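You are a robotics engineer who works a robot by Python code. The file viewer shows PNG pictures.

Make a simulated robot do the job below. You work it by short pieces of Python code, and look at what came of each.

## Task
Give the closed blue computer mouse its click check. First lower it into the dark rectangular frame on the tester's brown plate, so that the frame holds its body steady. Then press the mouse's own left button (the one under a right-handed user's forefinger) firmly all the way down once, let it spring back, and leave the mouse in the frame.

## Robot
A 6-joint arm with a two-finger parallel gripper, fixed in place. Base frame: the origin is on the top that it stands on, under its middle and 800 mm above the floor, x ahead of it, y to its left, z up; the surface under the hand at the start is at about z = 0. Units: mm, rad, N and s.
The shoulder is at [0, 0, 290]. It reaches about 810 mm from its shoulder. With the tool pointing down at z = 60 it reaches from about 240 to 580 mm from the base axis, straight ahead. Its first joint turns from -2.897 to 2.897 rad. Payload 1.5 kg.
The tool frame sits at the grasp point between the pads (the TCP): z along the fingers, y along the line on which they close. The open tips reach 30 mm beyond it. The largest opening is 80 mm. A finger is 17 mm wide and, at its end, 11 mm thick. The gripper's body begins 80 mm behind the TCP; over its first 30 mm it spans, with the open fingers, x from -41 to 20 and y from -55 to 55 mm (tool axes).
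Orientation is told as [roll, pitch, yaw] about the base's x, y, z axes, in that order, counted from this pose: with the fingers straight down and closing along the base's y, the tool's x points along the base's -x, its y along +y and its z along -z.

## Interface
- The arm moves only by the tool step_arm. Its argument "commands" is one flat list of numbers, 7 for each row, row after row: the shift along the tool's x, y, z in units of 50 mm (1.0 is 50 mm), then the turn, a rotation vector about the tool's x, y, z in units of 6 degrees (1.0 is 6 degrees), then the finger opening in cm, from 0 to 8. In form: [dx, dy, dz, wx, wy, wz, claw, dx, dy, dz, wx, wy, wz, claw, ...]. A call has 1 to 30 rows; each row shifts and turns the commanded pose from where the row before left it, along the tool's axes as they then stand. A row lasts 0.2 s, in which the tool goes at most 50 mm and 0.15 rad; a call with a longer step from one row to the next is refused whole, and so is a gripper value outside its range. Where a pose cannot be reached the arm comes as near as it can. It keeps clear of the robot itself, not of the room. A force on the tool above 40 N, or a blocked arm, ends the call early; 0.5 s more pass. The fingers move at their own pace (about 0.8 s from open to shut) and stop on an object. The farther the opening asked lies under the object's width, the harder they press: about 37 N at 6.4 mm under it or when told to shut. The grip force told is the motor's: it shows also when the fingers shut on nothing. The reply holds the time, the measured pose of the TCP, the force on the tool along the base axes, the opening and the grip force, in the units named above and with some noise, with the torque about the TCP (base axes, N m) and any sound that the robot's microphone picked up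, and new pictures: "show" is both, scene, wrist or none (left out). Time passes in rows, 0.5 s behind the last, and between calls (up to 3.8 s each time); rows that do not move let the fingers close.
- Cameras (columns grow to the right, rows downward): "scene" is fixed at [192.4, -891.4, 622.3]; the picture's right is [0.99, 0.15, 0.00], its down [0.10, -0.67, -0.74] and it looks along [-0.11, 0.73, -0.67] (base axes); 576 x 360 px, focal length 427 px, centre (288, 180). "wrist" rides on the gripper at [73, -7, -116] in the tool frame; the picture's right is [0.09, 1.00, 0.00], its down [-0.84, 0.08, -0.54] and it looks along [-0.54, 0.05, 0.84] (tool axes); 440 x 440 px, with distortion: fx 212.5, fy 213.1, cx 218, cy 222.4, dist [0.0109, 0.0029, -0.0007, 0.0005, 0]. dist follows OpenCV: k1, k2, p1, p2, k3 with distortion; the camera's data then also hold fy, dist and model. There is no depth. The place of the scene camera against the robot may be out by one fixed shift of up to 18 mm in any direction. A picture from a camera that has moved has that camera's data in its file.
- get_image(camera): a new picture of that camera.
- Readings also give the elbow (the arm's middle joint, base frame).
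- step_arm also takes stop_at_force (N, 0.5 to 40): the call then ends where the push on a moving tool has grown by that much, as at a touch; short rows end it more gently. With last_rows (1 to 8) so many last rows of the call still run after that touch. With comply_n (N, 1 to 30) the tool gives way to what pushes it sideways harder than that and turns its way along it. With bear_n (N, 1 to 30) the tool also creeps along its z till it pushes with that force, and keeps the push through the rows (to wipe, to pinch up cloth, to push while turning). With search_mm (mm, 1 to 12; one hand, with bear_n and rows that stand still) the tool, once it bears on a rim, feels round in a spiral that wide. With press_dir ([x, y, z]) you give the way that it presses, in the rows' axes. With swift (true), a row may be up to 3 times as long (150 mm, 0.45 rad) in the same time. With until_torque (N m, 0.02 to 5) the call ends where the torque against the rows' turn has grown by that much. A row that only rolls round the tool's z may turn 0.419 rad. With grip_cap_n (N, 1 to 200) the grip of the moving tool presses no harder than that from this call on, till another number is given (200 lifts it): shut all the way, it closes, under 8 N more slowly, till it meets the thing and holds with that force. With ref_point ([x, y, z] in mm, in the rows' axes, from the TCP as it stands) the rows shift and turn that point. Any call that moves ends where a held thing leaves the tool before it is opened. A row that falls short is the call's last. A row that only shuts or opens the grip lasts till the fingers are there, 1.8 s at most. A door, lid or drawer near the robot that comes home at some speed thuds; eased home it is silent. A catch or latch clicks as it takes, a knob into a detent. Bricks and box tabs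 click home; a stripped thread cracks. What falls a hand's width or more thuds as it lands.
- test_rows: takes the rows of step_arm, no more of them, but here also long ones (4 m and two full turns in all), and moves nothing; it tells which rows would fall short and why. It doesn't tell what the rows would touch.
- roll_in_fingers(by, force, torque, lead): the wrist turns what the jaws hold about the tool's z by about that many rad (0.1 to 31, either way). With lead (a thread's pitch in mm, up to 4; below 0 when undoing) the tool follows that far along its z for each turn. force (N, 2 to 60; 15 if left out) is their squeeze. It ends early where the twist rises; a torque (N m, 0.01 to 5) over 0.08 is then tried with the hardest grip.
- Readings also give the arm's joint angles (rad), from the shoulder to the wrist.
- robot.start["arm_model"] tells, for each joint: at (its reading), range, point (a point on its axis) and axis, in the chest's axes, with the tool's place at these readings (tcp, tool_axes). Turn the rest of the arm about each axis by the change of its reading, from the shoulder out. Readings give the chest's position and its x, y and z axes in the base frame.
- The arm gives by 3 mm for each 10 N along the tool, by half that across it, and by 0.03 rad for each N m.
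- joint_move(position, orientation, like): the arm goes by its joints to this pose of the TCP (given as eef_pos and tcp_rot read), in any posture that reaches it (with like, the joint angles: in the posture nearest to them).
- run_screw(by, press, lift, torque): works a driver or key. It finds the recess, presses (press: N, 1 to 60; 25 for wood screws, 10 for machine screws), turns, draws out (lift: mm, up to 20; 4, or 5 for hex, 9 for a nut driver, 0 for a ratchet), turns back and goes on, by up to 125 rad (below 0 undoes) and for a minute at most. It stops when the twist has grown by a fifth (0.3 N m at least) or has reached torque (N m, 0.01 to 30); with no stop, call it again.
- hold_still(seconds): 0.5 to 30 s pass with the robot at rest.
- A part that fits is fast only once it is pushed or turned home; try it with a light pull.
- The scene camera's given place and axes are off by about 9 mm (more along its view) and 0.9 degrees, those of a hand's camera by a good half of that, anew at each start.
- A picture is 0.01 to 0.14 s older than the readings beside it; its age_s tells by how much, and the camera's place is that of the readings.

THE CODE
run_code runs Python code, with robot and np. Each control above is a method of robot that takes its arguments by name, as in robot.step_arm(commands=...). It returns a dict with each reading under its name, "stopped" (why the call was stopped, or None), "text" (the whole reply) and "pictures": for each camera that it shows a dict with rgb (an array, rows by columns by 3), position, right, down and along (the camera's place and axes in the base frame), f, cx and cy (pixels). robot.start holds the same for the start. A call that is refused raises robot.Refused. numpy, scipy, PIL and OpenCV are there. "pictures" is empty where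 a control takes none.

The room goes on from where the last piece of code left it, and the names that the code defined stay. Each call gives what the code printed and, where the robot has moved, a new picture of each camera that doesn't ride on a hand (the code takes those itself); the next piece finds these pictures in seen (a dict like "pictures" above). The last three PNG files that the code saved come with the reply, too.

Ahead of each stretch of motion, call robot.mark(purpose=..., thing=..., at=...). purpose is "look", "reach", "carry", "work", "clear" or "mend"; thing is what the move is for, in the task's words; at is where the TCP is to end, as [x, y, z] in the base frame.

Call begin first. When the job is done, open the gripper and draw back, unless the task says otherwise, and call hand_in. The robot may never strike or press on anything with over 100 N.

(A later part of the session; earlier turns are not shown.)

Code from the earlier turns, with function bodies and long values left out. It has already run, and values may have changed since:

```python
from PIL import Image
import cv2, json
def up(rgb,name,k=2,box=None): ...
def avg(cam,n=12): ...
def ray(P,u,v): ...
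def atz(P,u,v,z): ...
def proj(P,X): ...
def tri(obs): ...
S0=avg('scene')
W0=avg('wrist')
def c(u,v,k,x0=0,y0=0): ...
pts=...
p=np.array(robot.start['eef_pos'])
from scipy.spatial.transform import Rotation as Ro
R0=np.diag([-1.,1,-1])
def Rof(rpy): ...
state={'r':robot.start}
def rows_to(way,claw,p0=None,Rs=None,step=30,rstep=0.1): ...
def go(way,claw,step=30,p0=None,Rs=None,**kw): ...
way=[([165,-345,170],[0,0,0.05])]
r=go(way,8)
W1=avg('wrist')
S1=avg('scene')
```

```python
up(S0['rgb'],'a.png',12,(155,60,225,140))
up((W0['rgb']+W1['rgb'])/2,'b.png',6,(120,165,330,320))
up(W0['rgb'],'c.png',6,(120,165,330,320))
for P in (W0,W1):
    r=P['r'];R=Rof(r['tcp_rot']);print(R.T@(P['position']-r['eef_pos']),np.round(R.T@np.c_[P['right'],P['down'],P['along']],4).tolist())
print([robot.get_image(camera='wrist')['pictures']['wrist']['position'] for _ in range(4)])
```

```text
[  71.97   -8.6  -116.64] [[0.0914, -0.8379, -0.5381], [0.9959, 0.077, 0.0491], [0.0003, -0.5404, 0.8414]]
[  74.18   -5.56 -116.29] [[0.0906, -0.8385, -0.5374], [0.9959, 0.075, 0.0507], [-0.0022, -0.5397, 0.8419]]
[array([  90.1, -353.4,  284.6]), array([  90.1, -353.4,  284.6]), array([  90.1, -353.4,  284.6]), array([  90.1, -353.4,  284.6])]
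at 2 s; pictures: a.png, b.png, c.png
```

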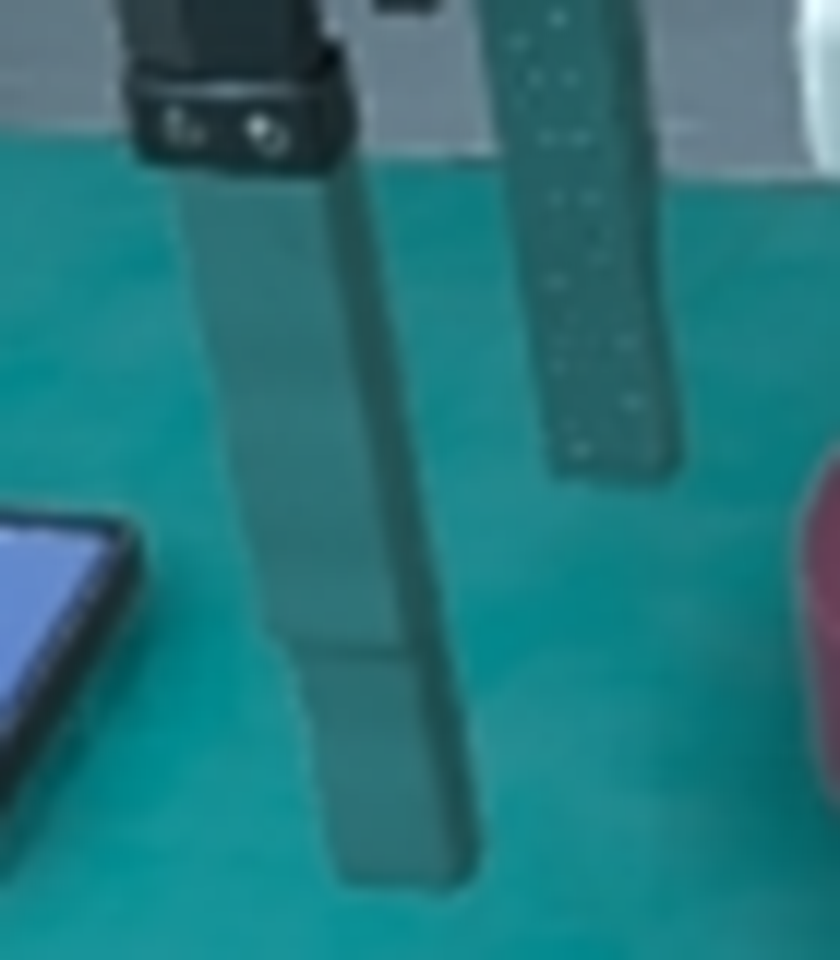

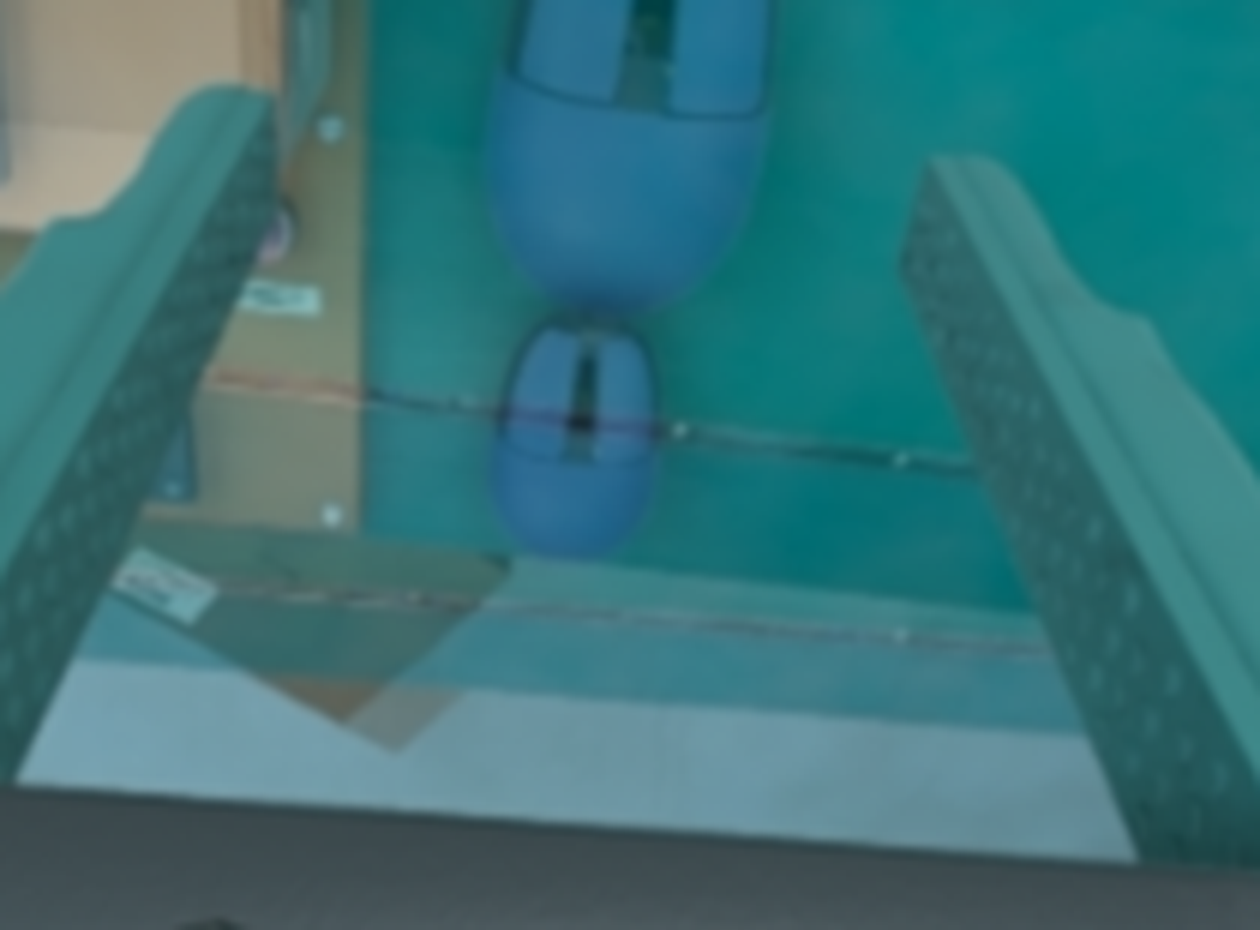

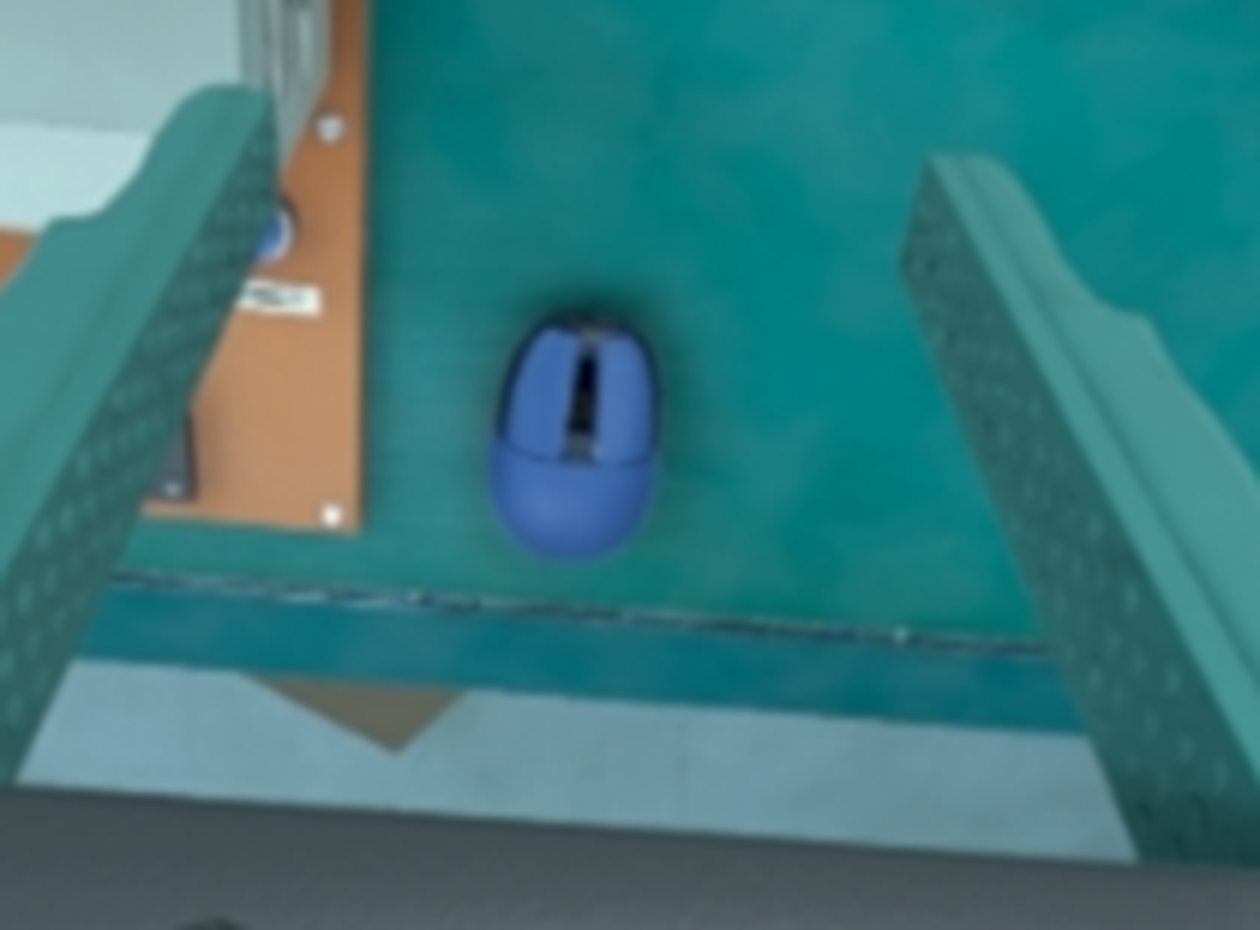

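```python
from scipy.optimize import least_squares
sF=lambda u,v:c(u,v,10,240,250); sM=lambda u,v:c(u,v,14,290,195)
w0=lambda u,v:c(u,v,5,0,170); w0b=lambda u,v:c(u,v,6,120,165)
w1=lambda u,v:c(u,v,7,0,40); w1m=lambda u,v:c(u,v,11,180,130)
views={'S':S0,'W0':W0,'W1':W1}
obs={
'A':{'S':sF(190,40),'W0':w0b(331,128),'W1':w1(1112,186)},
'B':{'S':sF(1110,143),'W0':w0b(332,515)},
'C':{'W0':w0(431,367),'W1':w1(72,994)},
'f1':{'S':sF(246,311),'W1':w1(703,284)},
'f2':{'S':sF(1033,408),'W0':w0b(173,488),'W1':w1(801,1062)},
'f3':{'S':sF(1007,896),'W1':w1(351,1000)},
'f4':{'S':sF(151,783),'W1':w1(102,169)},
'm12':{'S':sF(636,360),'W1':w1(760,724)},
'm34':{'S':sF(575,838),'W0':w0(530,246),'W1':w1(246,644)},
'i1':{'S':sF(288,357),'W1':w1(670,330)},
'i2':{'S':sF(984,441),'W1':w1(761,1020)},
'i3':{'S':sF(961,848),'W1':w1(384,966)},
'i4':{'S':sF(211,750),'W1':w1(176,241)},
'p1':{'S':sF(750,466),'W1':w1(628,831)},
'p2':{'S':sF(727,695),'W1':w1(392,797)},
'reset':{'S':sF(366,145),'W1':w1(932,427)},
'lab1':{'S':sF(528,101),'W0':w0b(320,288),'W1':w1(1086,615)},
'lab2':{'S':sF(591,108),'W0':w0b(320,317),'W1':w1(1086,679)},
'seam':{'S':sM(494,265),'W0':w0b(579,462),'W1':w1m(515,588)},
'ttop':{'S':c(483,505,2.5),'W0':c(398,363,2.5)},
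'clip':{'S':c(326,643,2.5),'W0':c(360,72,2.5)},
'card':{'W0':w0b(397,752),'W1':w0b(343,723)},
}
tipsW=[([8.5,-40,30],w0b(272,89)),([8.5,40,30],w0b(929,154)),([-8.5,40,30],w0b(899,268))]
tipsS=[(robot.start,[0,-50,30],c(392,886,12,155,60)),(robot.start,[0,40,30],c(610,483,12,155,60)),(S1['r'],[0,-50,30],c(443,850,6,235,55))]
Cn=np.array([73,-7,-116.3]);An=np.array([[0.091,-0.8382,-0.5377],[0.9959,0.076,0.0499],[-0.001,-0.540,0.8417]])
U,_,Vt=np.linalg.svd(An);An=U@Vt
def mod(P,dp,dr,dp2=np.zeros(3),dr2=np.zeros(3)):
    Q=dict(P);A=np.c_[P['right'],P['down'],P['along']]
    Q['position']=P['position']+A@dp+dp2
    A=Ro.from_rotvec(dr2).as_matrix()@A@Ro.from_rotvec(dr).as_matrix()
    Q['right'],Q['down'],Q['along']=A.T;return Q
WT=dict(W0);WT['position']=Cn;WT['right'],WT['down'],WT['along']=An.T
def bundle(extra=None):
    names=list(obs);wv=[k for k in views if k!='S']
    X0=[tri([(views[v],*uv) for v,uv in obs[n].items()])[0] for n in names]
    def un(x):
        V={'S':mod(S0,x[0:3],x[3:6])}
        for i,k in enumerate(wv): V[k]=mod(views[k],x[6:9],x[9:12],x[12+6*i:15+6*i],x[15+6*i:18+6*i])
        V['T']=mod(WT,x[6:9],x[9:12])
        return V,dict(zip(names,x[12+6*len(wv):].reshape(-1,3)))
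    def f(x):
        V,X=un(x);e=[x[0:3]/12,x[3:6]/0.012,x[6:9]/3.5,x[9:12]/0.007]
        for i in range(len(wv)): e+=[x[12+6*i:15+6*i]/1.0,x[15+6*i:18+6*i]/0.002]
        for n in names:
            for v,uv in obs[n].items(): e.append((proj(V[v],X[n])-uv)/(1.0 if n in('ttop','clip') else 0.35))
        for p,uv in tipsW: e.append((proj(V['T'],p)-uv)/0.7)
        for r,p,uv in tipsS: e.append((proj(V['S'],r['eef_pos']+Rof(r['tcp_rot'])@np.array(p,float))-uv)/1.0)
        zs=np.array([X[k][2] for k in('f1','f2','f3','f4','m12','m34')]);e.append((zs-zs.mean())/0.2)
        zs=np.array([X[k][2] for k in('i1','i2','i3','i4')]);e.append((zs-zs.mean())/0.2)
        zs=np.array([X[k][2] for k in'ABC']);e.append((zs-zs.mean())/0.2)
        e.append([(X['card'][2]+798)/8])
        if extra: e+=extra(V,X)
        return np.concatenate(e)
    s=least_squares(f,np.r_[np.zeros(12+6*len(wv)),np.ravel(X0)],x_scale='jac',loss='soft_l1',f_scale=2)
    V,X=un(s.x);print('cost',s.cost,'scene',s.x[:3],np.degrees(s.x[3:6]),'wrist',s.x[6:9],np.degrees(s.x[9:12]))
    for i,k in enumerate(wv): print(k,s.x[12+6*i:15+6*i],np.degrees(s.x[15+6*i:18+6*i]))
    for n in names: print(n,X[n],{v:np.round(proj(V[v],X[n])-uv,1).tolist() for v,uv in obs[n].items()})
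    print([proj(V['T'],p)-uv for p,uv in tipsW],[proj(V['S'],r['eef_pos']+Rof(r['tcp_rot'])@np.array(p,float))-uv for r,p,uv in tipsS])
    return V,X,s.x
V,X,xx=bundle()
```

```text
cost 13.550445556251645 scene [ 9.7  -2.56 23.68] [-0.09  0.74  0.66] wrist [-1.07  3.61  1.98] [ 0.15  0.14 -0.57]
W0 [-0.34  0.88 -0.08] [0.05 0.07 0.02]
W1 [-0.26 -0.65  0.78] [-0.05 -0.03  0.03]
A [  85.59 -419.95   10.82] {'S': [0.2, -0.1], 'W0': [0.2, -0.0], 'W1': [-0.2, -0.1]}
B [ 244.8  -420.76   10.87] {'S': [0.0, 0.2], 'W0': [0.2, -0.1]}
C [ 243.86 -619.32   10.83] {'W0': [0.2, -0.1], 'W1': [-0.1, 0.0]}
f1 [ 106.69 -478.46   17.43] {'S': [0.5, 0.2], 'W1': [0.1, -0.3]}
f2 [ 233.45 -478.87   17.36] {'S': [-0.1, -0.0], 'W0': [-0.0, 0.3], 'W1': [0.0, -0.1]}
f3 [ 233.37 -561.68   17.38] {'S': [0.0, -0.0], 'W1': [-0.0, -0.0]}
f4 [ 106.64 -561.18   17.36] {'S': [0.1, -0.1], 'W1': [-0.1, -0.0]}
m12 [ 169.9  -478.61   17.38] {'S': [0.1, -0.0], 'W1': [-0.0, -0.1]}
m34 [ 170.01 -561.26   17.38] {'S': [0.1, -0.1], 'W0': [-0.3, 0.0], 'W1': [0.1, -0.1]}
i1 [ 113.76 -484.99   16.41] {'S': [-0.1, -0.1], 'W1': [-0.0, 0.1]}
i2 [ 226.16 -485.75   16.47] {'S': [-0.0, 0.2], 'W1': [0.1, -0.0]}
i3 [ 226.11 -554.62   16.41] {'S': [-0.1, -0.0], 'W1': [-0.1, 0.2]}
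i4 [ 113.97 -554.48   16.44] {'S': [-0.2, 0.0], 'W1': [0.0, 0.1]}
p1 [ 189.77 -500.24   24.62] {'S': [-0.1, 0.0], 'W1': [0.0, 0.1]}
p2 [ 190.04 -539.32   24.24] {'S': [0.0, -0.0], 'W1': [-0.0, -0.0]}
reset [ 120.2  -445.17   20.46] {'S': [-0.1, 0.0], 'W1': [0.0, 0.1]}
lab1 [ 145.32 -424.67   10.06] {'S': [0.0, 0.0], 'W0': [-0.0, 0.1], 'W1': [0.0, -0.1]}
lab2 [ 155.95 -424.79   10.4 ] {'S': [-0.1, -0.1], 'W0': [-0.0, -0.3], 'W1': [-0.0, 0.2]}
seam [ 192.76 -330.49   33.12] {'S': [-0.1, 0.1], 'W0': [0.1, 0.0], 'W1': [-0.0, 0.0]}
ttop [ -15.35 -418.78  124.11] {'S': [0.2, -0.1], 'W0': [-0.1, -0.2]}
clip [-132.88 -458.56   12.01] {'S': [-0.0, 0.0], 'W0': [0.0, 0.0]}
card [1360.91 -480.34 -797.7 ] {'W0': [-0.1, -0.1], 'W1': [0.1, 0.1]}
[array([0.82, 0.05]), array([-0.35, -0.4 ]), array([-0.6 ,  0.55])] [array([-0.  , -0.48]), array([-0.77, -0.09]), array([-0.08, -0.48])]
at 2 s; pictures: none, as the robot has not moved
```

```python
def projN(P,Xs):
    d=Xs-P['position'];cc=np.stack([d@P['right'],d@P['down'],d@P['along']],-1)
    x=cc[...,0]/cc[...,2];y=cc[...,1]/cc[...,2]
    if 'dist' in P:
        k1,k2,p1,p2,k3=P['dist'];r2=x*x+y*y;g=1+k1*r2+k2*r2*r2
        x,y=x*g+2*p1*x*y+p2*(r2+2*x*x),y*g+p1*(r2+2*y*y)+2*p2*x*y
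    return P['cx']+P['f']*x,P['cy']+P.get('fy',P['f'])*y
def rect(P,x0,x1,y0,y1,z,k=7,rgb=None,gam=0.8):
    xs=np.arange(x0,x1,1/k);ys=np.arange(y1,y0,-1/k);gx,gy=np.meshgrid(xs,ys)
    u,v=projN(P,np.stack([gx,gy,np.full_like(gx,z)],-1))
    im=cv2.remap((P['rgb'] if rgb is None else rgb).astype(np.float32),u.astype(np.float32),v.astype(np.float32),cv2.INTER_CUBIC)
    im=np.ascontiguousarray((255*(np.clip(im,0,255)/255)**gam).astype(np.uint8));ov=im.copy()
    for x in range(int(np.ceil(x0/10))*10,int(x1),10):
        cv2.line(ov,(int((x-x0)*k),0),(int((x-x0)*k),im.shape[0]),(255,255,0),1)
    for y in range(int(np.ceil(y0/10))*10,int(y1),10):
        cv2.line(ov,(0,int((y1-y)*k)),(im.shape[1],int((y1-y)*k)),(255,255,0),1)
    im=cv2.addWeighted(im,0.72,ov,0.28,0)
    for x in range(int(np.ceil(x0/10))*10,int(x1),10): cv2.putText(im,str(x),(int((x-x0)*k)+2,12),0,0.4,(255,255,255),1)
    for y in range(int(np.ceil(y0/10))*10,int(y1),10): cv2.putText(im,str(y),(2,int((y1-y)*k)-2),0,0.4,(255,255,255),1)
    return im
Image.fromarray(np.vstack([rect(V['W1'],125,275,-375,-290,6),rect(V['S'],125,275,-375,-290,6)])).save('a.png')
for n,o in {'btnL nose':{'S':sM(152,400),'W0':w0b(545,331),'W1':w1m(443,146)},'btnR nose':{'S':sM(178,262),'W0':w0b(633,339),'W1':w1m(698,183)},'gapL nose':{'S':sM(160,325),'W0':w0b(577,333),'W1':w1m(540,163)},
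 'seamL':{'S':sM(480,448),'W0':w0b(507,442),'W1':w1m(289,530)},'gapL seam':{'S':sM(488,298),'W0':w0b(562,460),'W1':w1m(464,580)},'gapR seam':{'S':sM(496,238),'W0':w0b(597,463),'W1':w1m(565,596)}}.items():
    print(n,*tri([(V[v],*uv) for v,uv in o.items()]))
print(atz(V['W1'],*w1m(573,168),19),atz(V['W1'],*w1m(515,588),33))
```

```text
btnL nose [ 149.77 -346.03   17.5 ] [array([-0.1, -0. ]), array([0.3, 0. ]), array([-0.6,  0.1])]
btnR nose [ 150.61 -316.57   14.11] [array([ 0.3, -0.4]), array([-0.2, -0.6]), array([-0.2,  0.5])]
gapL nose [ 149.2  -335.03   19.33] [array([-0.3,  0.3]), array([0.4, 0.4]), array([-0.3, -0.2])]
seamL [ 192.77 -356.49   25.71] [array([-0.4,  0.3]), array([-0. ,  0.2]), array([0.3, 0.3])]
gapL seam [ 192.51 -336.53   33.24] [array([-0.,  0.]), array([0.1, 0.1]), array([-0.1, -0.1])]
gapR seam [ 192.98 -324.49   32.32] [array([ 0.1, -0.1]), array([-0.1, -0. ]), array([ 0.1, -0.1])]
[ 149.48 -330.97   19.  ] [ 192.75 -330.46   33.  ]
at 2 s; pictures: a.png
```

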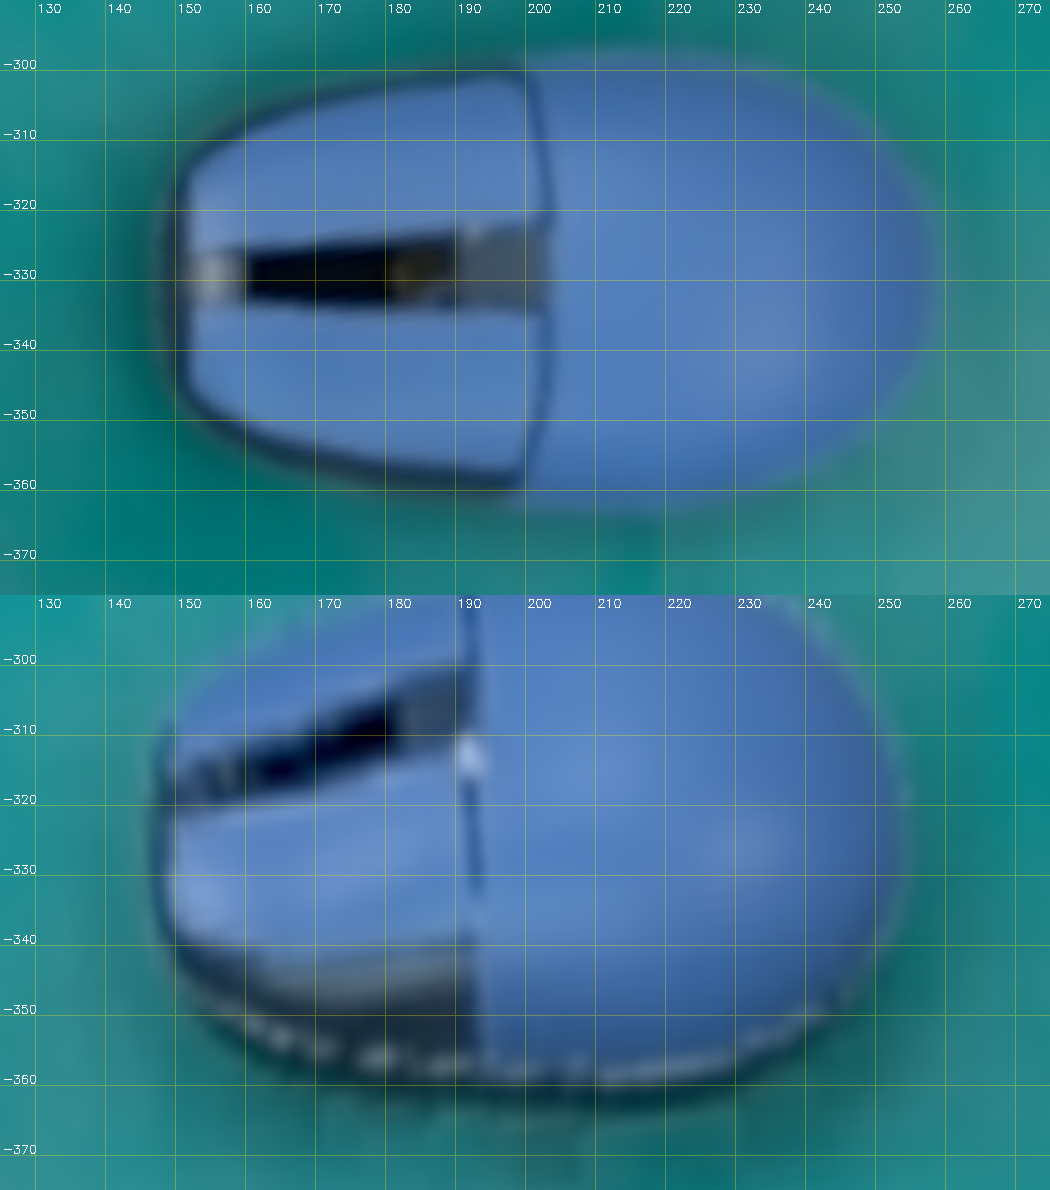

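```python
robot.mark(purpose='reach',thing='blue computer mouse',at=[207,-331,40])
r=go([([201,-332,95],[0,0,0.005],30),([207,-331.3,70],[0,0,0.003],26),([207,-331.3,40.5],[0,0,0.003],12)],8)
W2=avg('wrist');S2=avg('scene');W2['r']=r;S2['r']=r
print(W2['position'],Rof(r['tcp_rot']).T@(W2['position']-r['eef_pos']))
up(W2['rgb'],'w.png',2.5)
up(S2['rgb'],'s.png',10,(280,160,380,260))
```

```text
t: 3.8
eef_pos: [207.5, -330.3, 41.3]
tcp_rot: [0.003, -0.002, 0.009]
contact_force: [-0.2, -1.1, 0.1]
moment: [-0.03, 0.02, 0.01]
gripper_width: 80.1
gripper_force: 0.2
joint angles: [1.009, 0.733, 0.0, 1.881, -0.152, 0.614, -1.182]
elbow: [117.6, -188.8, 493.3]
joints allow a turn about the tool's z of: [4.189, -1.745]
chest position: [-0.8, -0.5, 290.2]
chest axes: [[1.0, 0.0, 0.0], [0.0, 1.0, 0.0], [0.0, 0.0, 1.0]]
[ 135.  -338.   157.5] [  72.33   -6.7  -116.37]
at 4 s; pictures: scene, w.png, s.png
```

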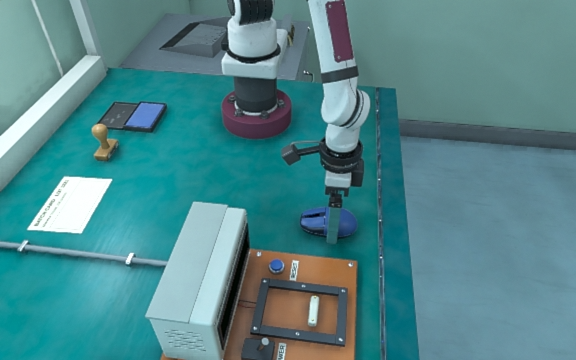

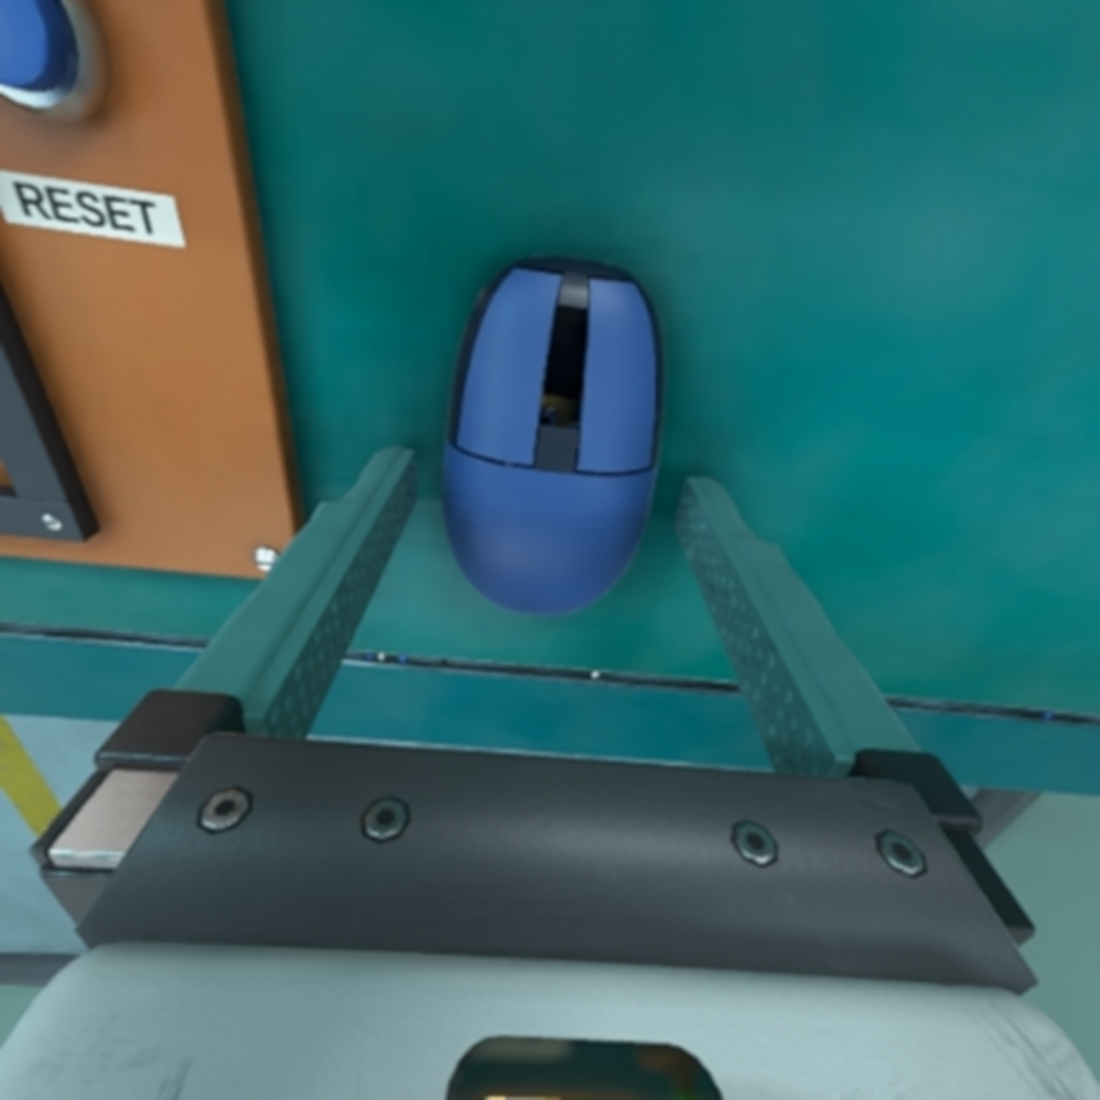

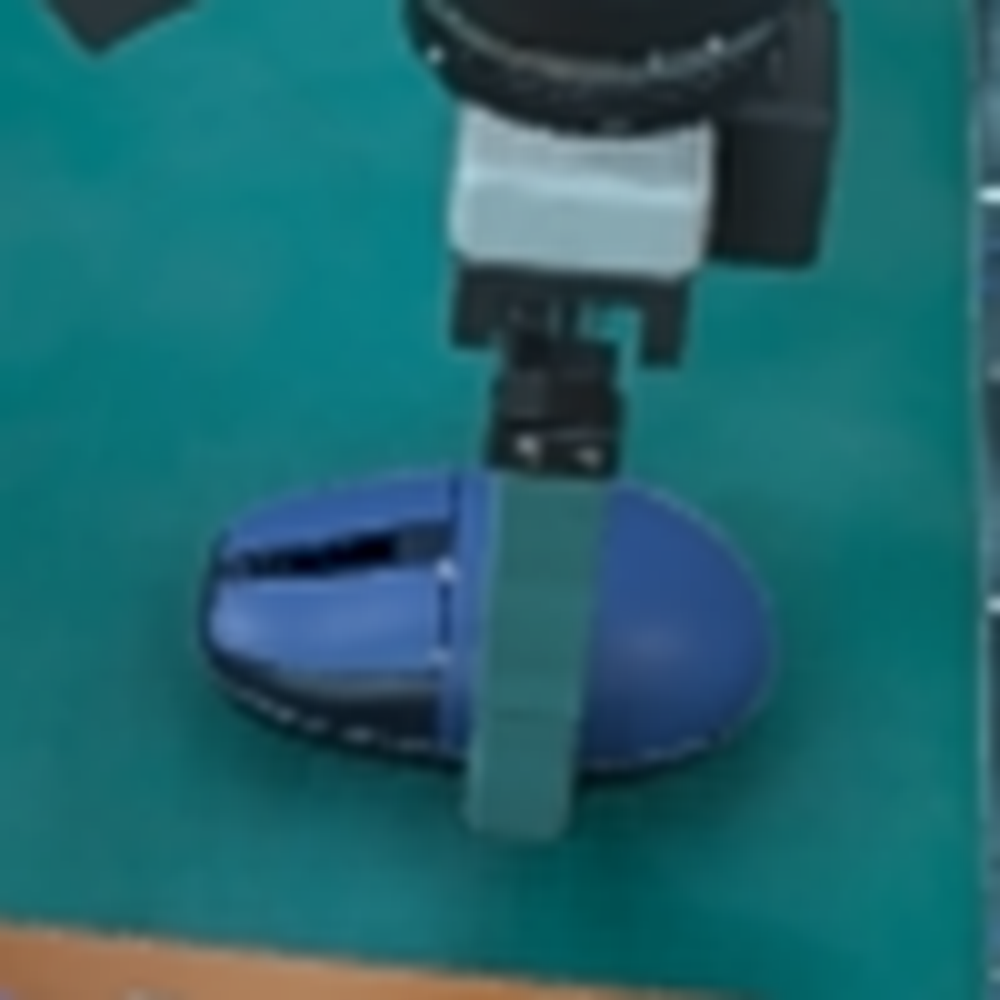

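```python
g=lambda a,gm=0.7:255*(np.clip(a,0,255)/255)**gm
up(g(W2['rgb']),'a.png',8,(160,95,285,255))
up(W2['rgb'],'b.png',7,(0,60,130,240))
up(g(S0['rgb'],0.55),'c.png',14,(290,195,370,250))
```

```text
at 4 s; pictures: a.png, b.png, c.png
```

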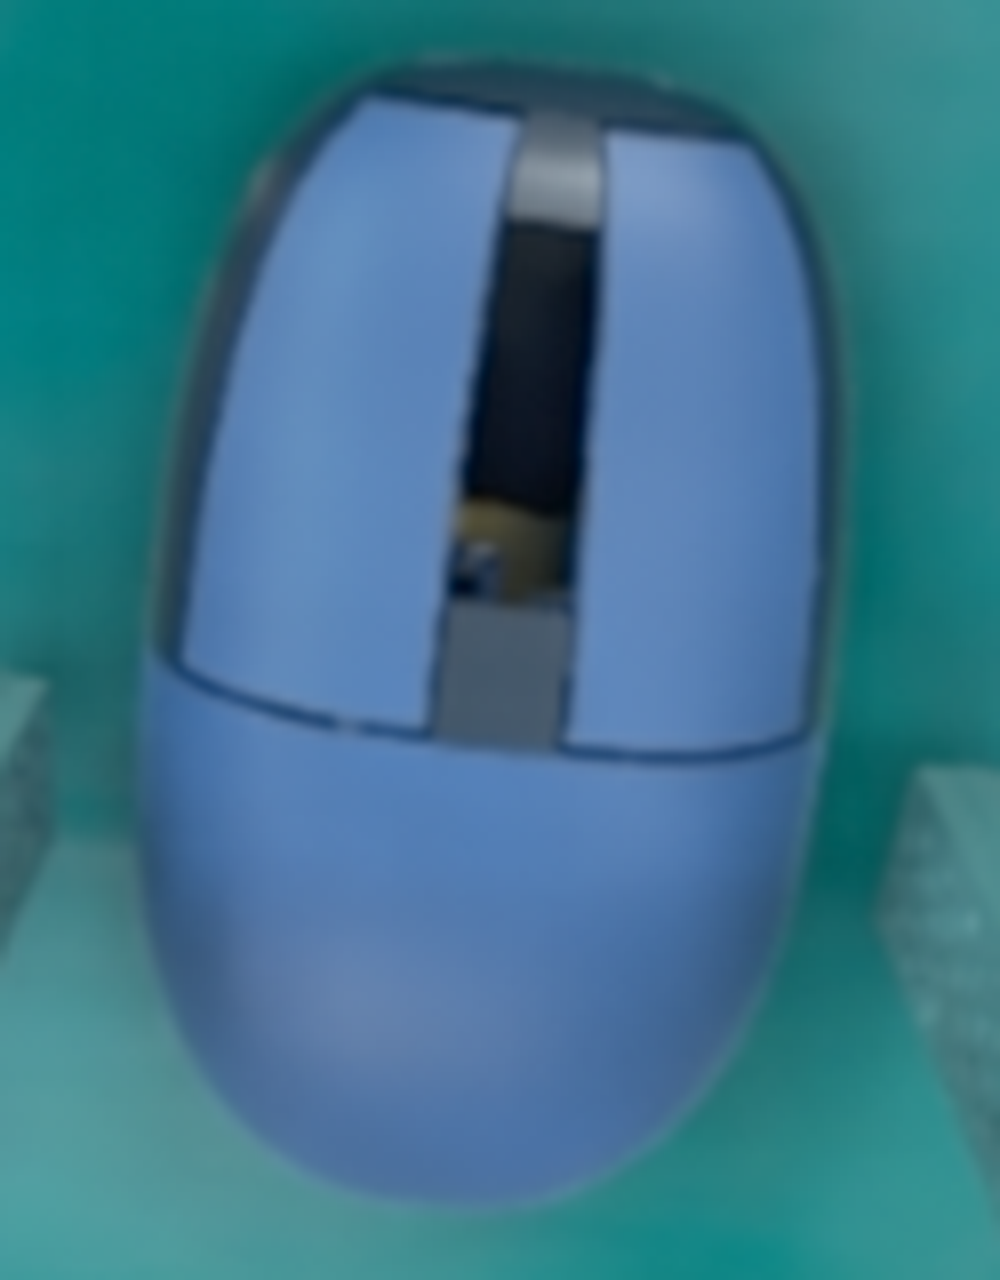

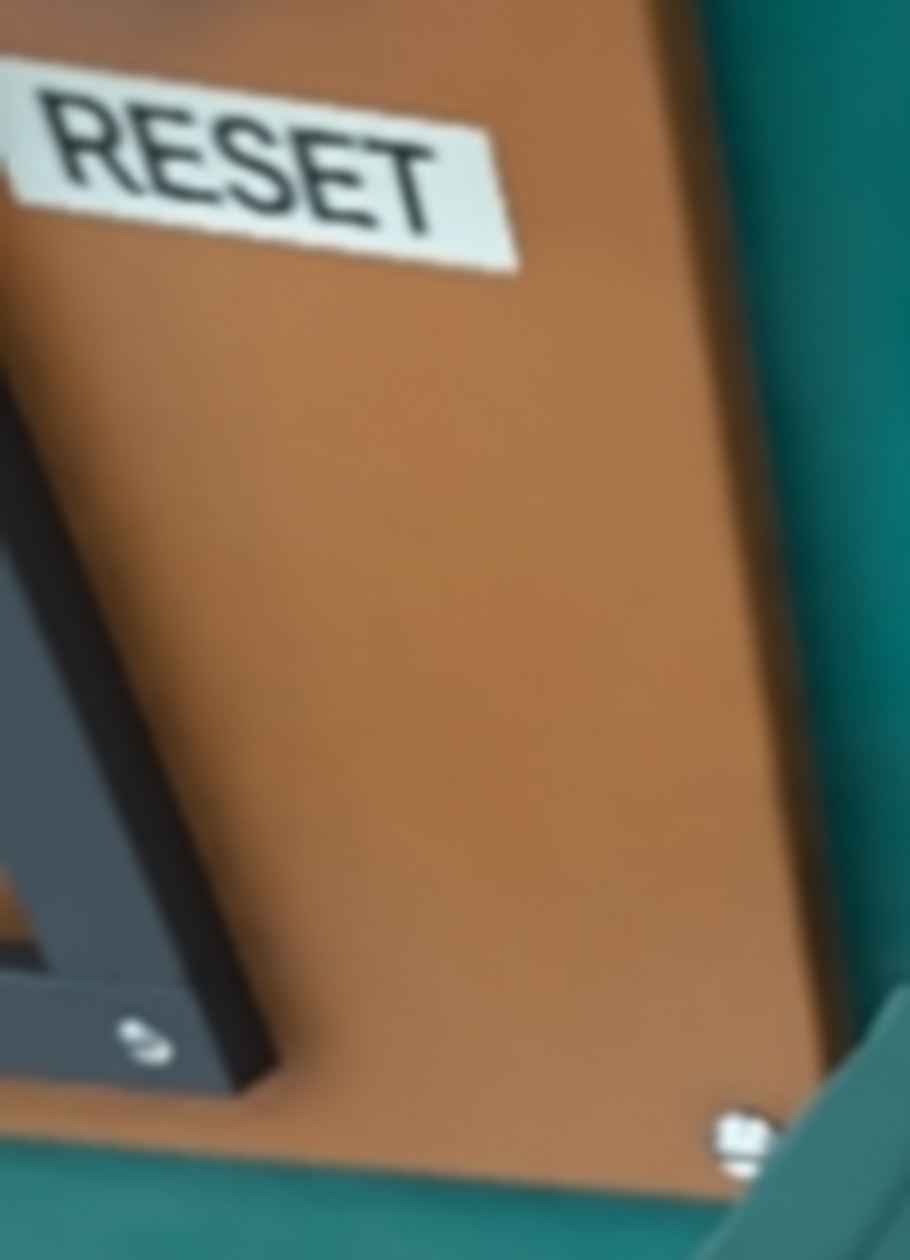

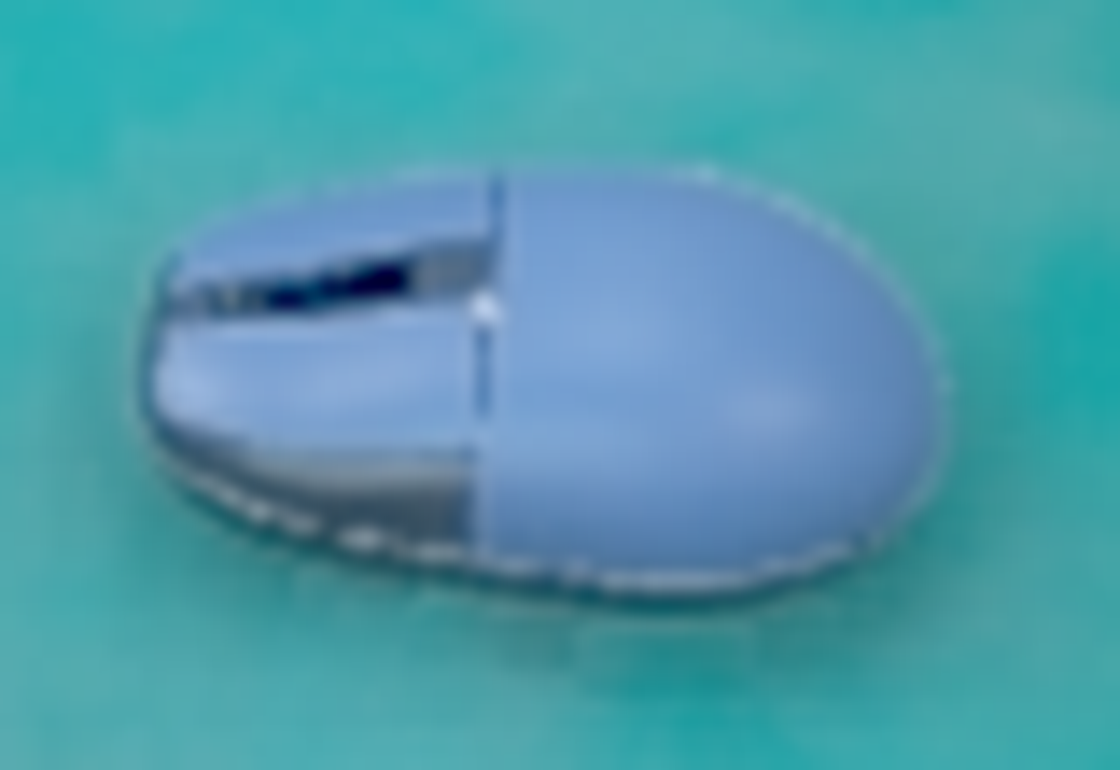

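```python
w2m=lambda u,v:c(u,v,8,160,95); w2=lambda u,v:c(u,v,7,0,60)
views['W2']=W2
obs['lab1']['W2']=w2(486,130);obs['lab2']['W2']=w2(521,276);obs['f2']['W2']=w2(146,1042);obs['B']['W2']=w2(745,1142);obs['seam']['W2']=w2m(495,744)
obs['nL']={'W0':w0b(545,331),'W1':w1m(441,146),'W2':w2m(365,94),'S':sM(152,400)}
obs['nR']={'W0':w0b(633,339),'W1':w1m(698,183),'W2':w2m(750,144)}
obs['gL']={'W0':w0b(562,460),'W1':w1m(464,580),'W2':w2m(428,737),'S':sM(488,298)}
obs['gR']={'W0':w0b(597,463),'W1':w1m(565,596),'W2':w2m(564,750),'S':sM(496,238)}
obs['sL']={'W0':w0b(507,442),'W1':w1m(287,530),'W2':w2m(180,670),'S':sM(480,448)}
obs['sR']={'W1':w1m(732,594),'W2':w2m(806,737)}
obs['gn']={'W1':w1m(573,165),'W2':w2m(562,124),'S':sM(163,305)}
tipsS.append((S2['r'],[0,-50,30],c(516,840,10,280,160)))
V,X,xx=bundle()
Image.fromarray(np.vstack([rect(V['W2'],125,275,-375,-290,10),rect(V['W1'],125,275,-375,-290,10)])).save('a.png')
def tcp_from(P):
    At=np.c_[V['T']['right'],V['T']['down'],V['T']['along']];A=np.c_[P['right'],P['down'],P['along']]
    R=A@At.T;return P['position']-R@V['T']['position'],Ro.from_matrix(R@R0.T).as_euler('xyz')*1000
for k in ('W0','W1','W2'): print(k,tcp_from(V[k]),views[k]['r']['eef_pos'],views[k]['r']['tcp_rot'])
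# frame height, plate height
a=atz(V['W2'],*w2(281,1065),10);d=ray(V['W2'],*w2(236,1096));print(a,V['W2']['position']+d*(a[1]-V['W2']['position'][1])/d[1])
a=atz(V['W2'],*w2(717,400),10);d=ray(V['W2'],*w2(757,400));print(a,V['W2']['position']+d*(a[1]-V['W2']['position'][1])/d[1])
```

```text
cost 23.38957896654574 scene [10.14 -3.27 23.07] [-0.17  0.7   0.69] wrist [-1.31  3.75  1.24] [ 0.17  0.21 -0.52]
W0 [-0.5   0.98 -0.26] [0.04 0.08 0.03]
W1 [ 0.01 -0.41  0.3 ] [-0.03 -0.03  0.02]
W2 [-0.55  0.05  0.99] [ 0.   -0.01  0.01]
A [  85.41 -419.81    9.88] {'S': [0.2, -0.1], 'W0': [0.2, -0.0], 'W1': [-0.2, -0.1]}
B [ 244.7  -420.74    9.93] {'S': [-0.1, 0.2], 'W0': [0.1, -0.2], 'W2': [0.0, 0.1]}
C [ 244.02 -619.58    9.89] {'W0': [0.2, -0.0], 'W1': [-0.1, 0.0]}
f1 [ 106.57 -478.44   16.65] {'S': [0.5, 0.2], 'W1': [0.1, -0.3]}
f2 [ 233.81 -478.77   16.58] {'S': [0.1, -0.0], 'W0': [0.0, 0.4], 'W1': [0.1, 0.0], 'W2': [-0.1, -0.1]}
f3 [ 233.51 -561.78   16.6 ] {'S': [0.0, -0.0], 'W1': [-0.0, -0.0]}
f4 [ 106.5  -561.3    16.59] {'S': [0.1, -0.1], 'W1': [-0.0, -0.0]}
m12 [ 169.94 -478.59   16.6 ] {'S': [0.1, -0.0], 'W1': [-0.0, -0.1]}
m34 [ 170.   -561.37   16.6 ] {'S': [0.0, -0.0], 'W0': [-0.3, 0.1], 'W1': [0.1, -0.1]}
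i1 [ 113.66 -484.98   15.65] {'S': [-0.1, -0.1], 'W1': [-0.1, 0.1]}
i2 [ 226.31 -485.74   15.7 ] {'S': [0.0, 0.2], 'W1': [0.1, -0.0]}
i3 [ 226.23 -554.71   15.64] {'S': [-0.1, -0.1], 'W1': [-0.1, 0.2]}
i4 [ 113.85 -554.58   15.68] {'S': [-0.2, 0.0], 'W1': [0.0, 0.1]}
p1 [ 189.84 -500.26   23.89] {'S': [-0.1, 0.0], 'W1': [0.0, 0.0]}
p2 [ 190.09 -539.39   23.51] {'S': [0.0, -0.0], 'W1': [-0.0, -0.0]}
reset [ 120.13 -445.09   19.67] {'S': [-0.1, 0.0], 'W1': [0.0, 0.1]}
lab1 [ 145.37 -424.68    9.55] {'S': [0.1, -0.0], 'W0': [-0.1, 0.2], 'W1': [-0.2, -0.0], 'W2': [0.1, -0.1]}
lab2 [ 155.81 -424.63    9.57] {'S': [-0.2, -0.1], 'W0': [-0.0, -0.3], 'W1': [-0.0, 0.1], 'W2': [-0.0, 0.1]}
seam [ 192.89 -330.26   32.36] {'S': [-0.0, 0.0], 'W0': [0.0, 0.0], 'W1': [-0.2, -0.1], 'W2': [0.1, 0.0]}
ttop [ -15.7  -418.76  123.73] {'S': [0.2, -0.1], 'W0': [-0.1, -0.1]}
clip [-133.66 -458.54   11.31] {'S': [-0.1, 0.0], 'W0': [0.0, 0.1]}
card [1359.21 -478.8  -797.75] {'W0': [-0.1, -0.1], 'W1': [0.1, 0.1]}
nL [ 149.82 -345.14   16.03] {'W0': [0.6, -0.1], 'W1': [-0.0, -0.0], 'W2': [-0.1, 0.0], 'S': [0.0, -0.1]}
nR [ 149.77 -316.14   16.46] {'W0': [-0.1, -0.1], 'W1': [0.1, 0.3], 'W2': [-0.0, -0.1]}
gL [ 192.92 -335.82   32.15] {'W0': [0.2, 0.1], 'W1': [0.1, -0.0], 'W2': [-0.1, -0.1], 'S': [0.2, -0.0]}
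gR [ 193.08 -324.51   31.7 ] {'W0': [-0.3, -0.0], 'W1': [-0.3, -0.2], 'W2': [0.2, 0.1], 'S': [0.1, -0.1]}
sL [ 192.51 -356.54   25.12] {'W0': [-0.2, 0.1], 'W1': [0.2, -0.1], 'W2': [0.0, 0.2], 'S': [-0.6, 0.3]}
sR [ 192.31 -303.86   25.57] {'W1': [0.1, -0.2], 'W2': [-0.0, 0.1]}
gn [ 149.81 -330.41   18.12] {'W1': [0.0, 0.5], 'W2': [0.0, -0.2], 'S': [0.1, 0.1]}
[array([1.12, 0.16]), array([-0.57, -0.39]), array([-0.78,  0.47])] [array([ 0.02, -0.47]), array([-0.77, -0.12]), array([-0.13, -0.63]), array([-0.65, -0.72])]
W0 (array([ -12.88, -345.8 ,  271.83]), array([-0.46, -1.15,  0.96])) [-13.3, -345.2, 271.8] [0.0, -0.002, 0.0]
W1 (array([ 162.26, -343.77,  168.28]), array([-2.35,  4.02, 45.97])) [163.5, -344.8, 168.0] [-0.003, 0.004, 0.046]
W2 (array([ 207.74, -329.79,   42.45]), array([ 2.51, -3.27, 11.8 ])) [207.5, -330.3, 41.3] [0.003, -0.002, 0.009]
[ 239.73 -471.32   10.  ] [ 239.68 -471.32   16.97]
[ 163.51 -409.47   10.  ] [ 164.4  -409.47    2.07]
at 4 s; pictures: a.png
```

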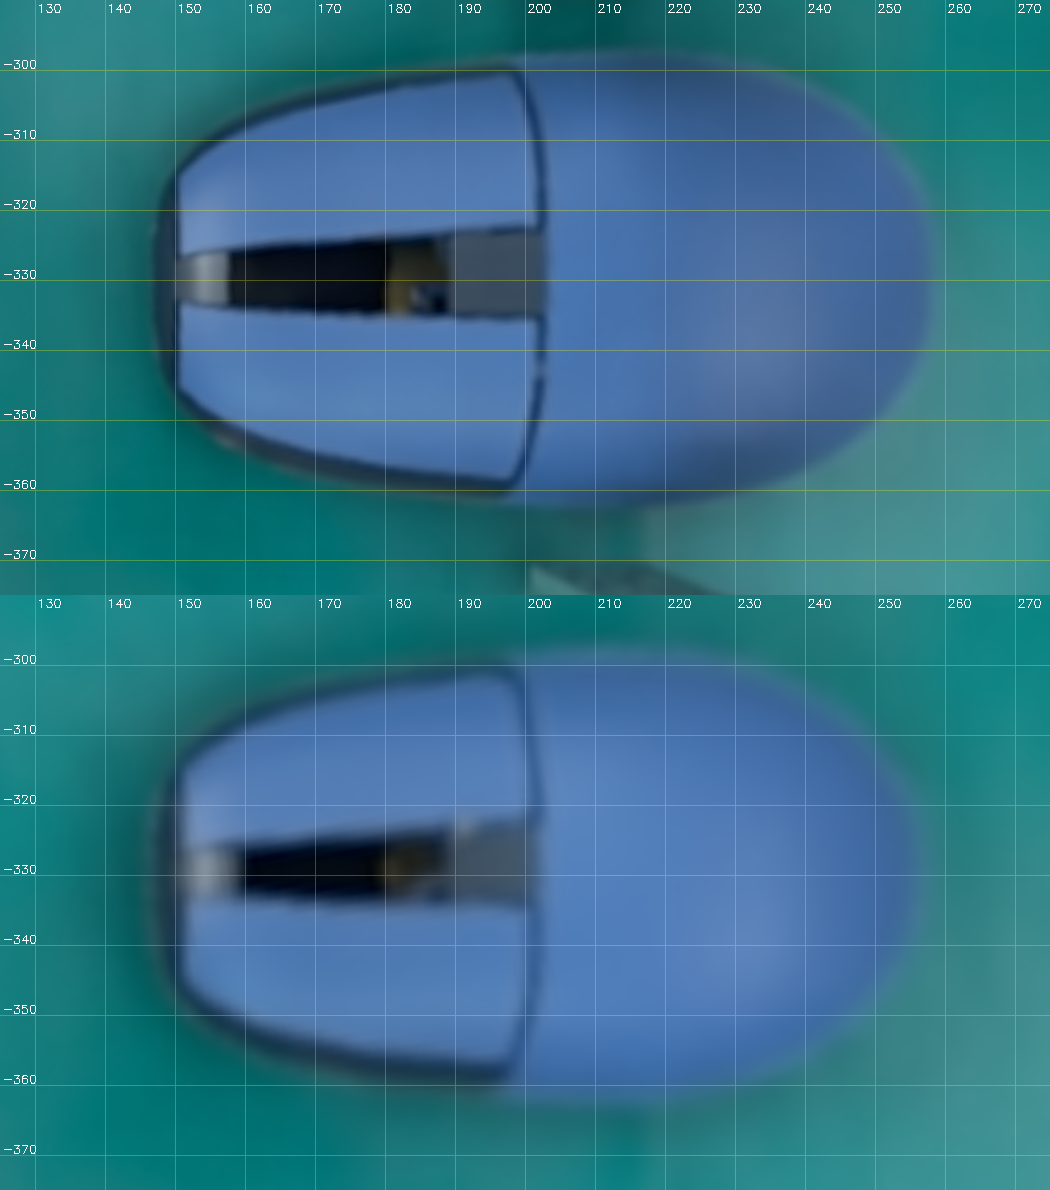

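```python
robot.mark(purpose='reach',thing='blue computer mouse',at=[207.5,-330.6,39.8])
r=robot.step_arm(commands=[0,-0.3/50,1.5/50,0,0,0,7.0, 0,0,0,0,0,0,0],grip_cap_n=18);state['r']=r;print(r['text'])
W3=avg('wrist');S3=avg('scene');W3['r']=r;S3['r']=r
up(W3['rgb'],'w.png',2.5)
up(S3['rgb'],'s.png',10,(280,160,380,260))
```

```text
t: 4.7
eef_pos: [208.9, -330.6, 40.9]
tcp_rot: [0.003, -0.002, 0.008]
contact_force: [0.5, -0.2, 0.8]
moment: [-0.01, 0.0, 0.03]
gripper_width: 63.2
gripper_force: 11.4
joint angles: [1.011, 0.737, 0.0, 1.876, -0.152, 0.614, -1.183]
elbow: [118.2, -190.0, 487.9]
joints allow a turn about the tool's z of: [4.189, -1.745]
chest position: [-0.8, -0.5, 290.2]
chest axes: [[1.0, 0.0, 0.0], [0.0, 1.0, 0.0], [0.0, 0.0, 1.0]]
at 5 s; pictures: scene, w.png, s.png
```

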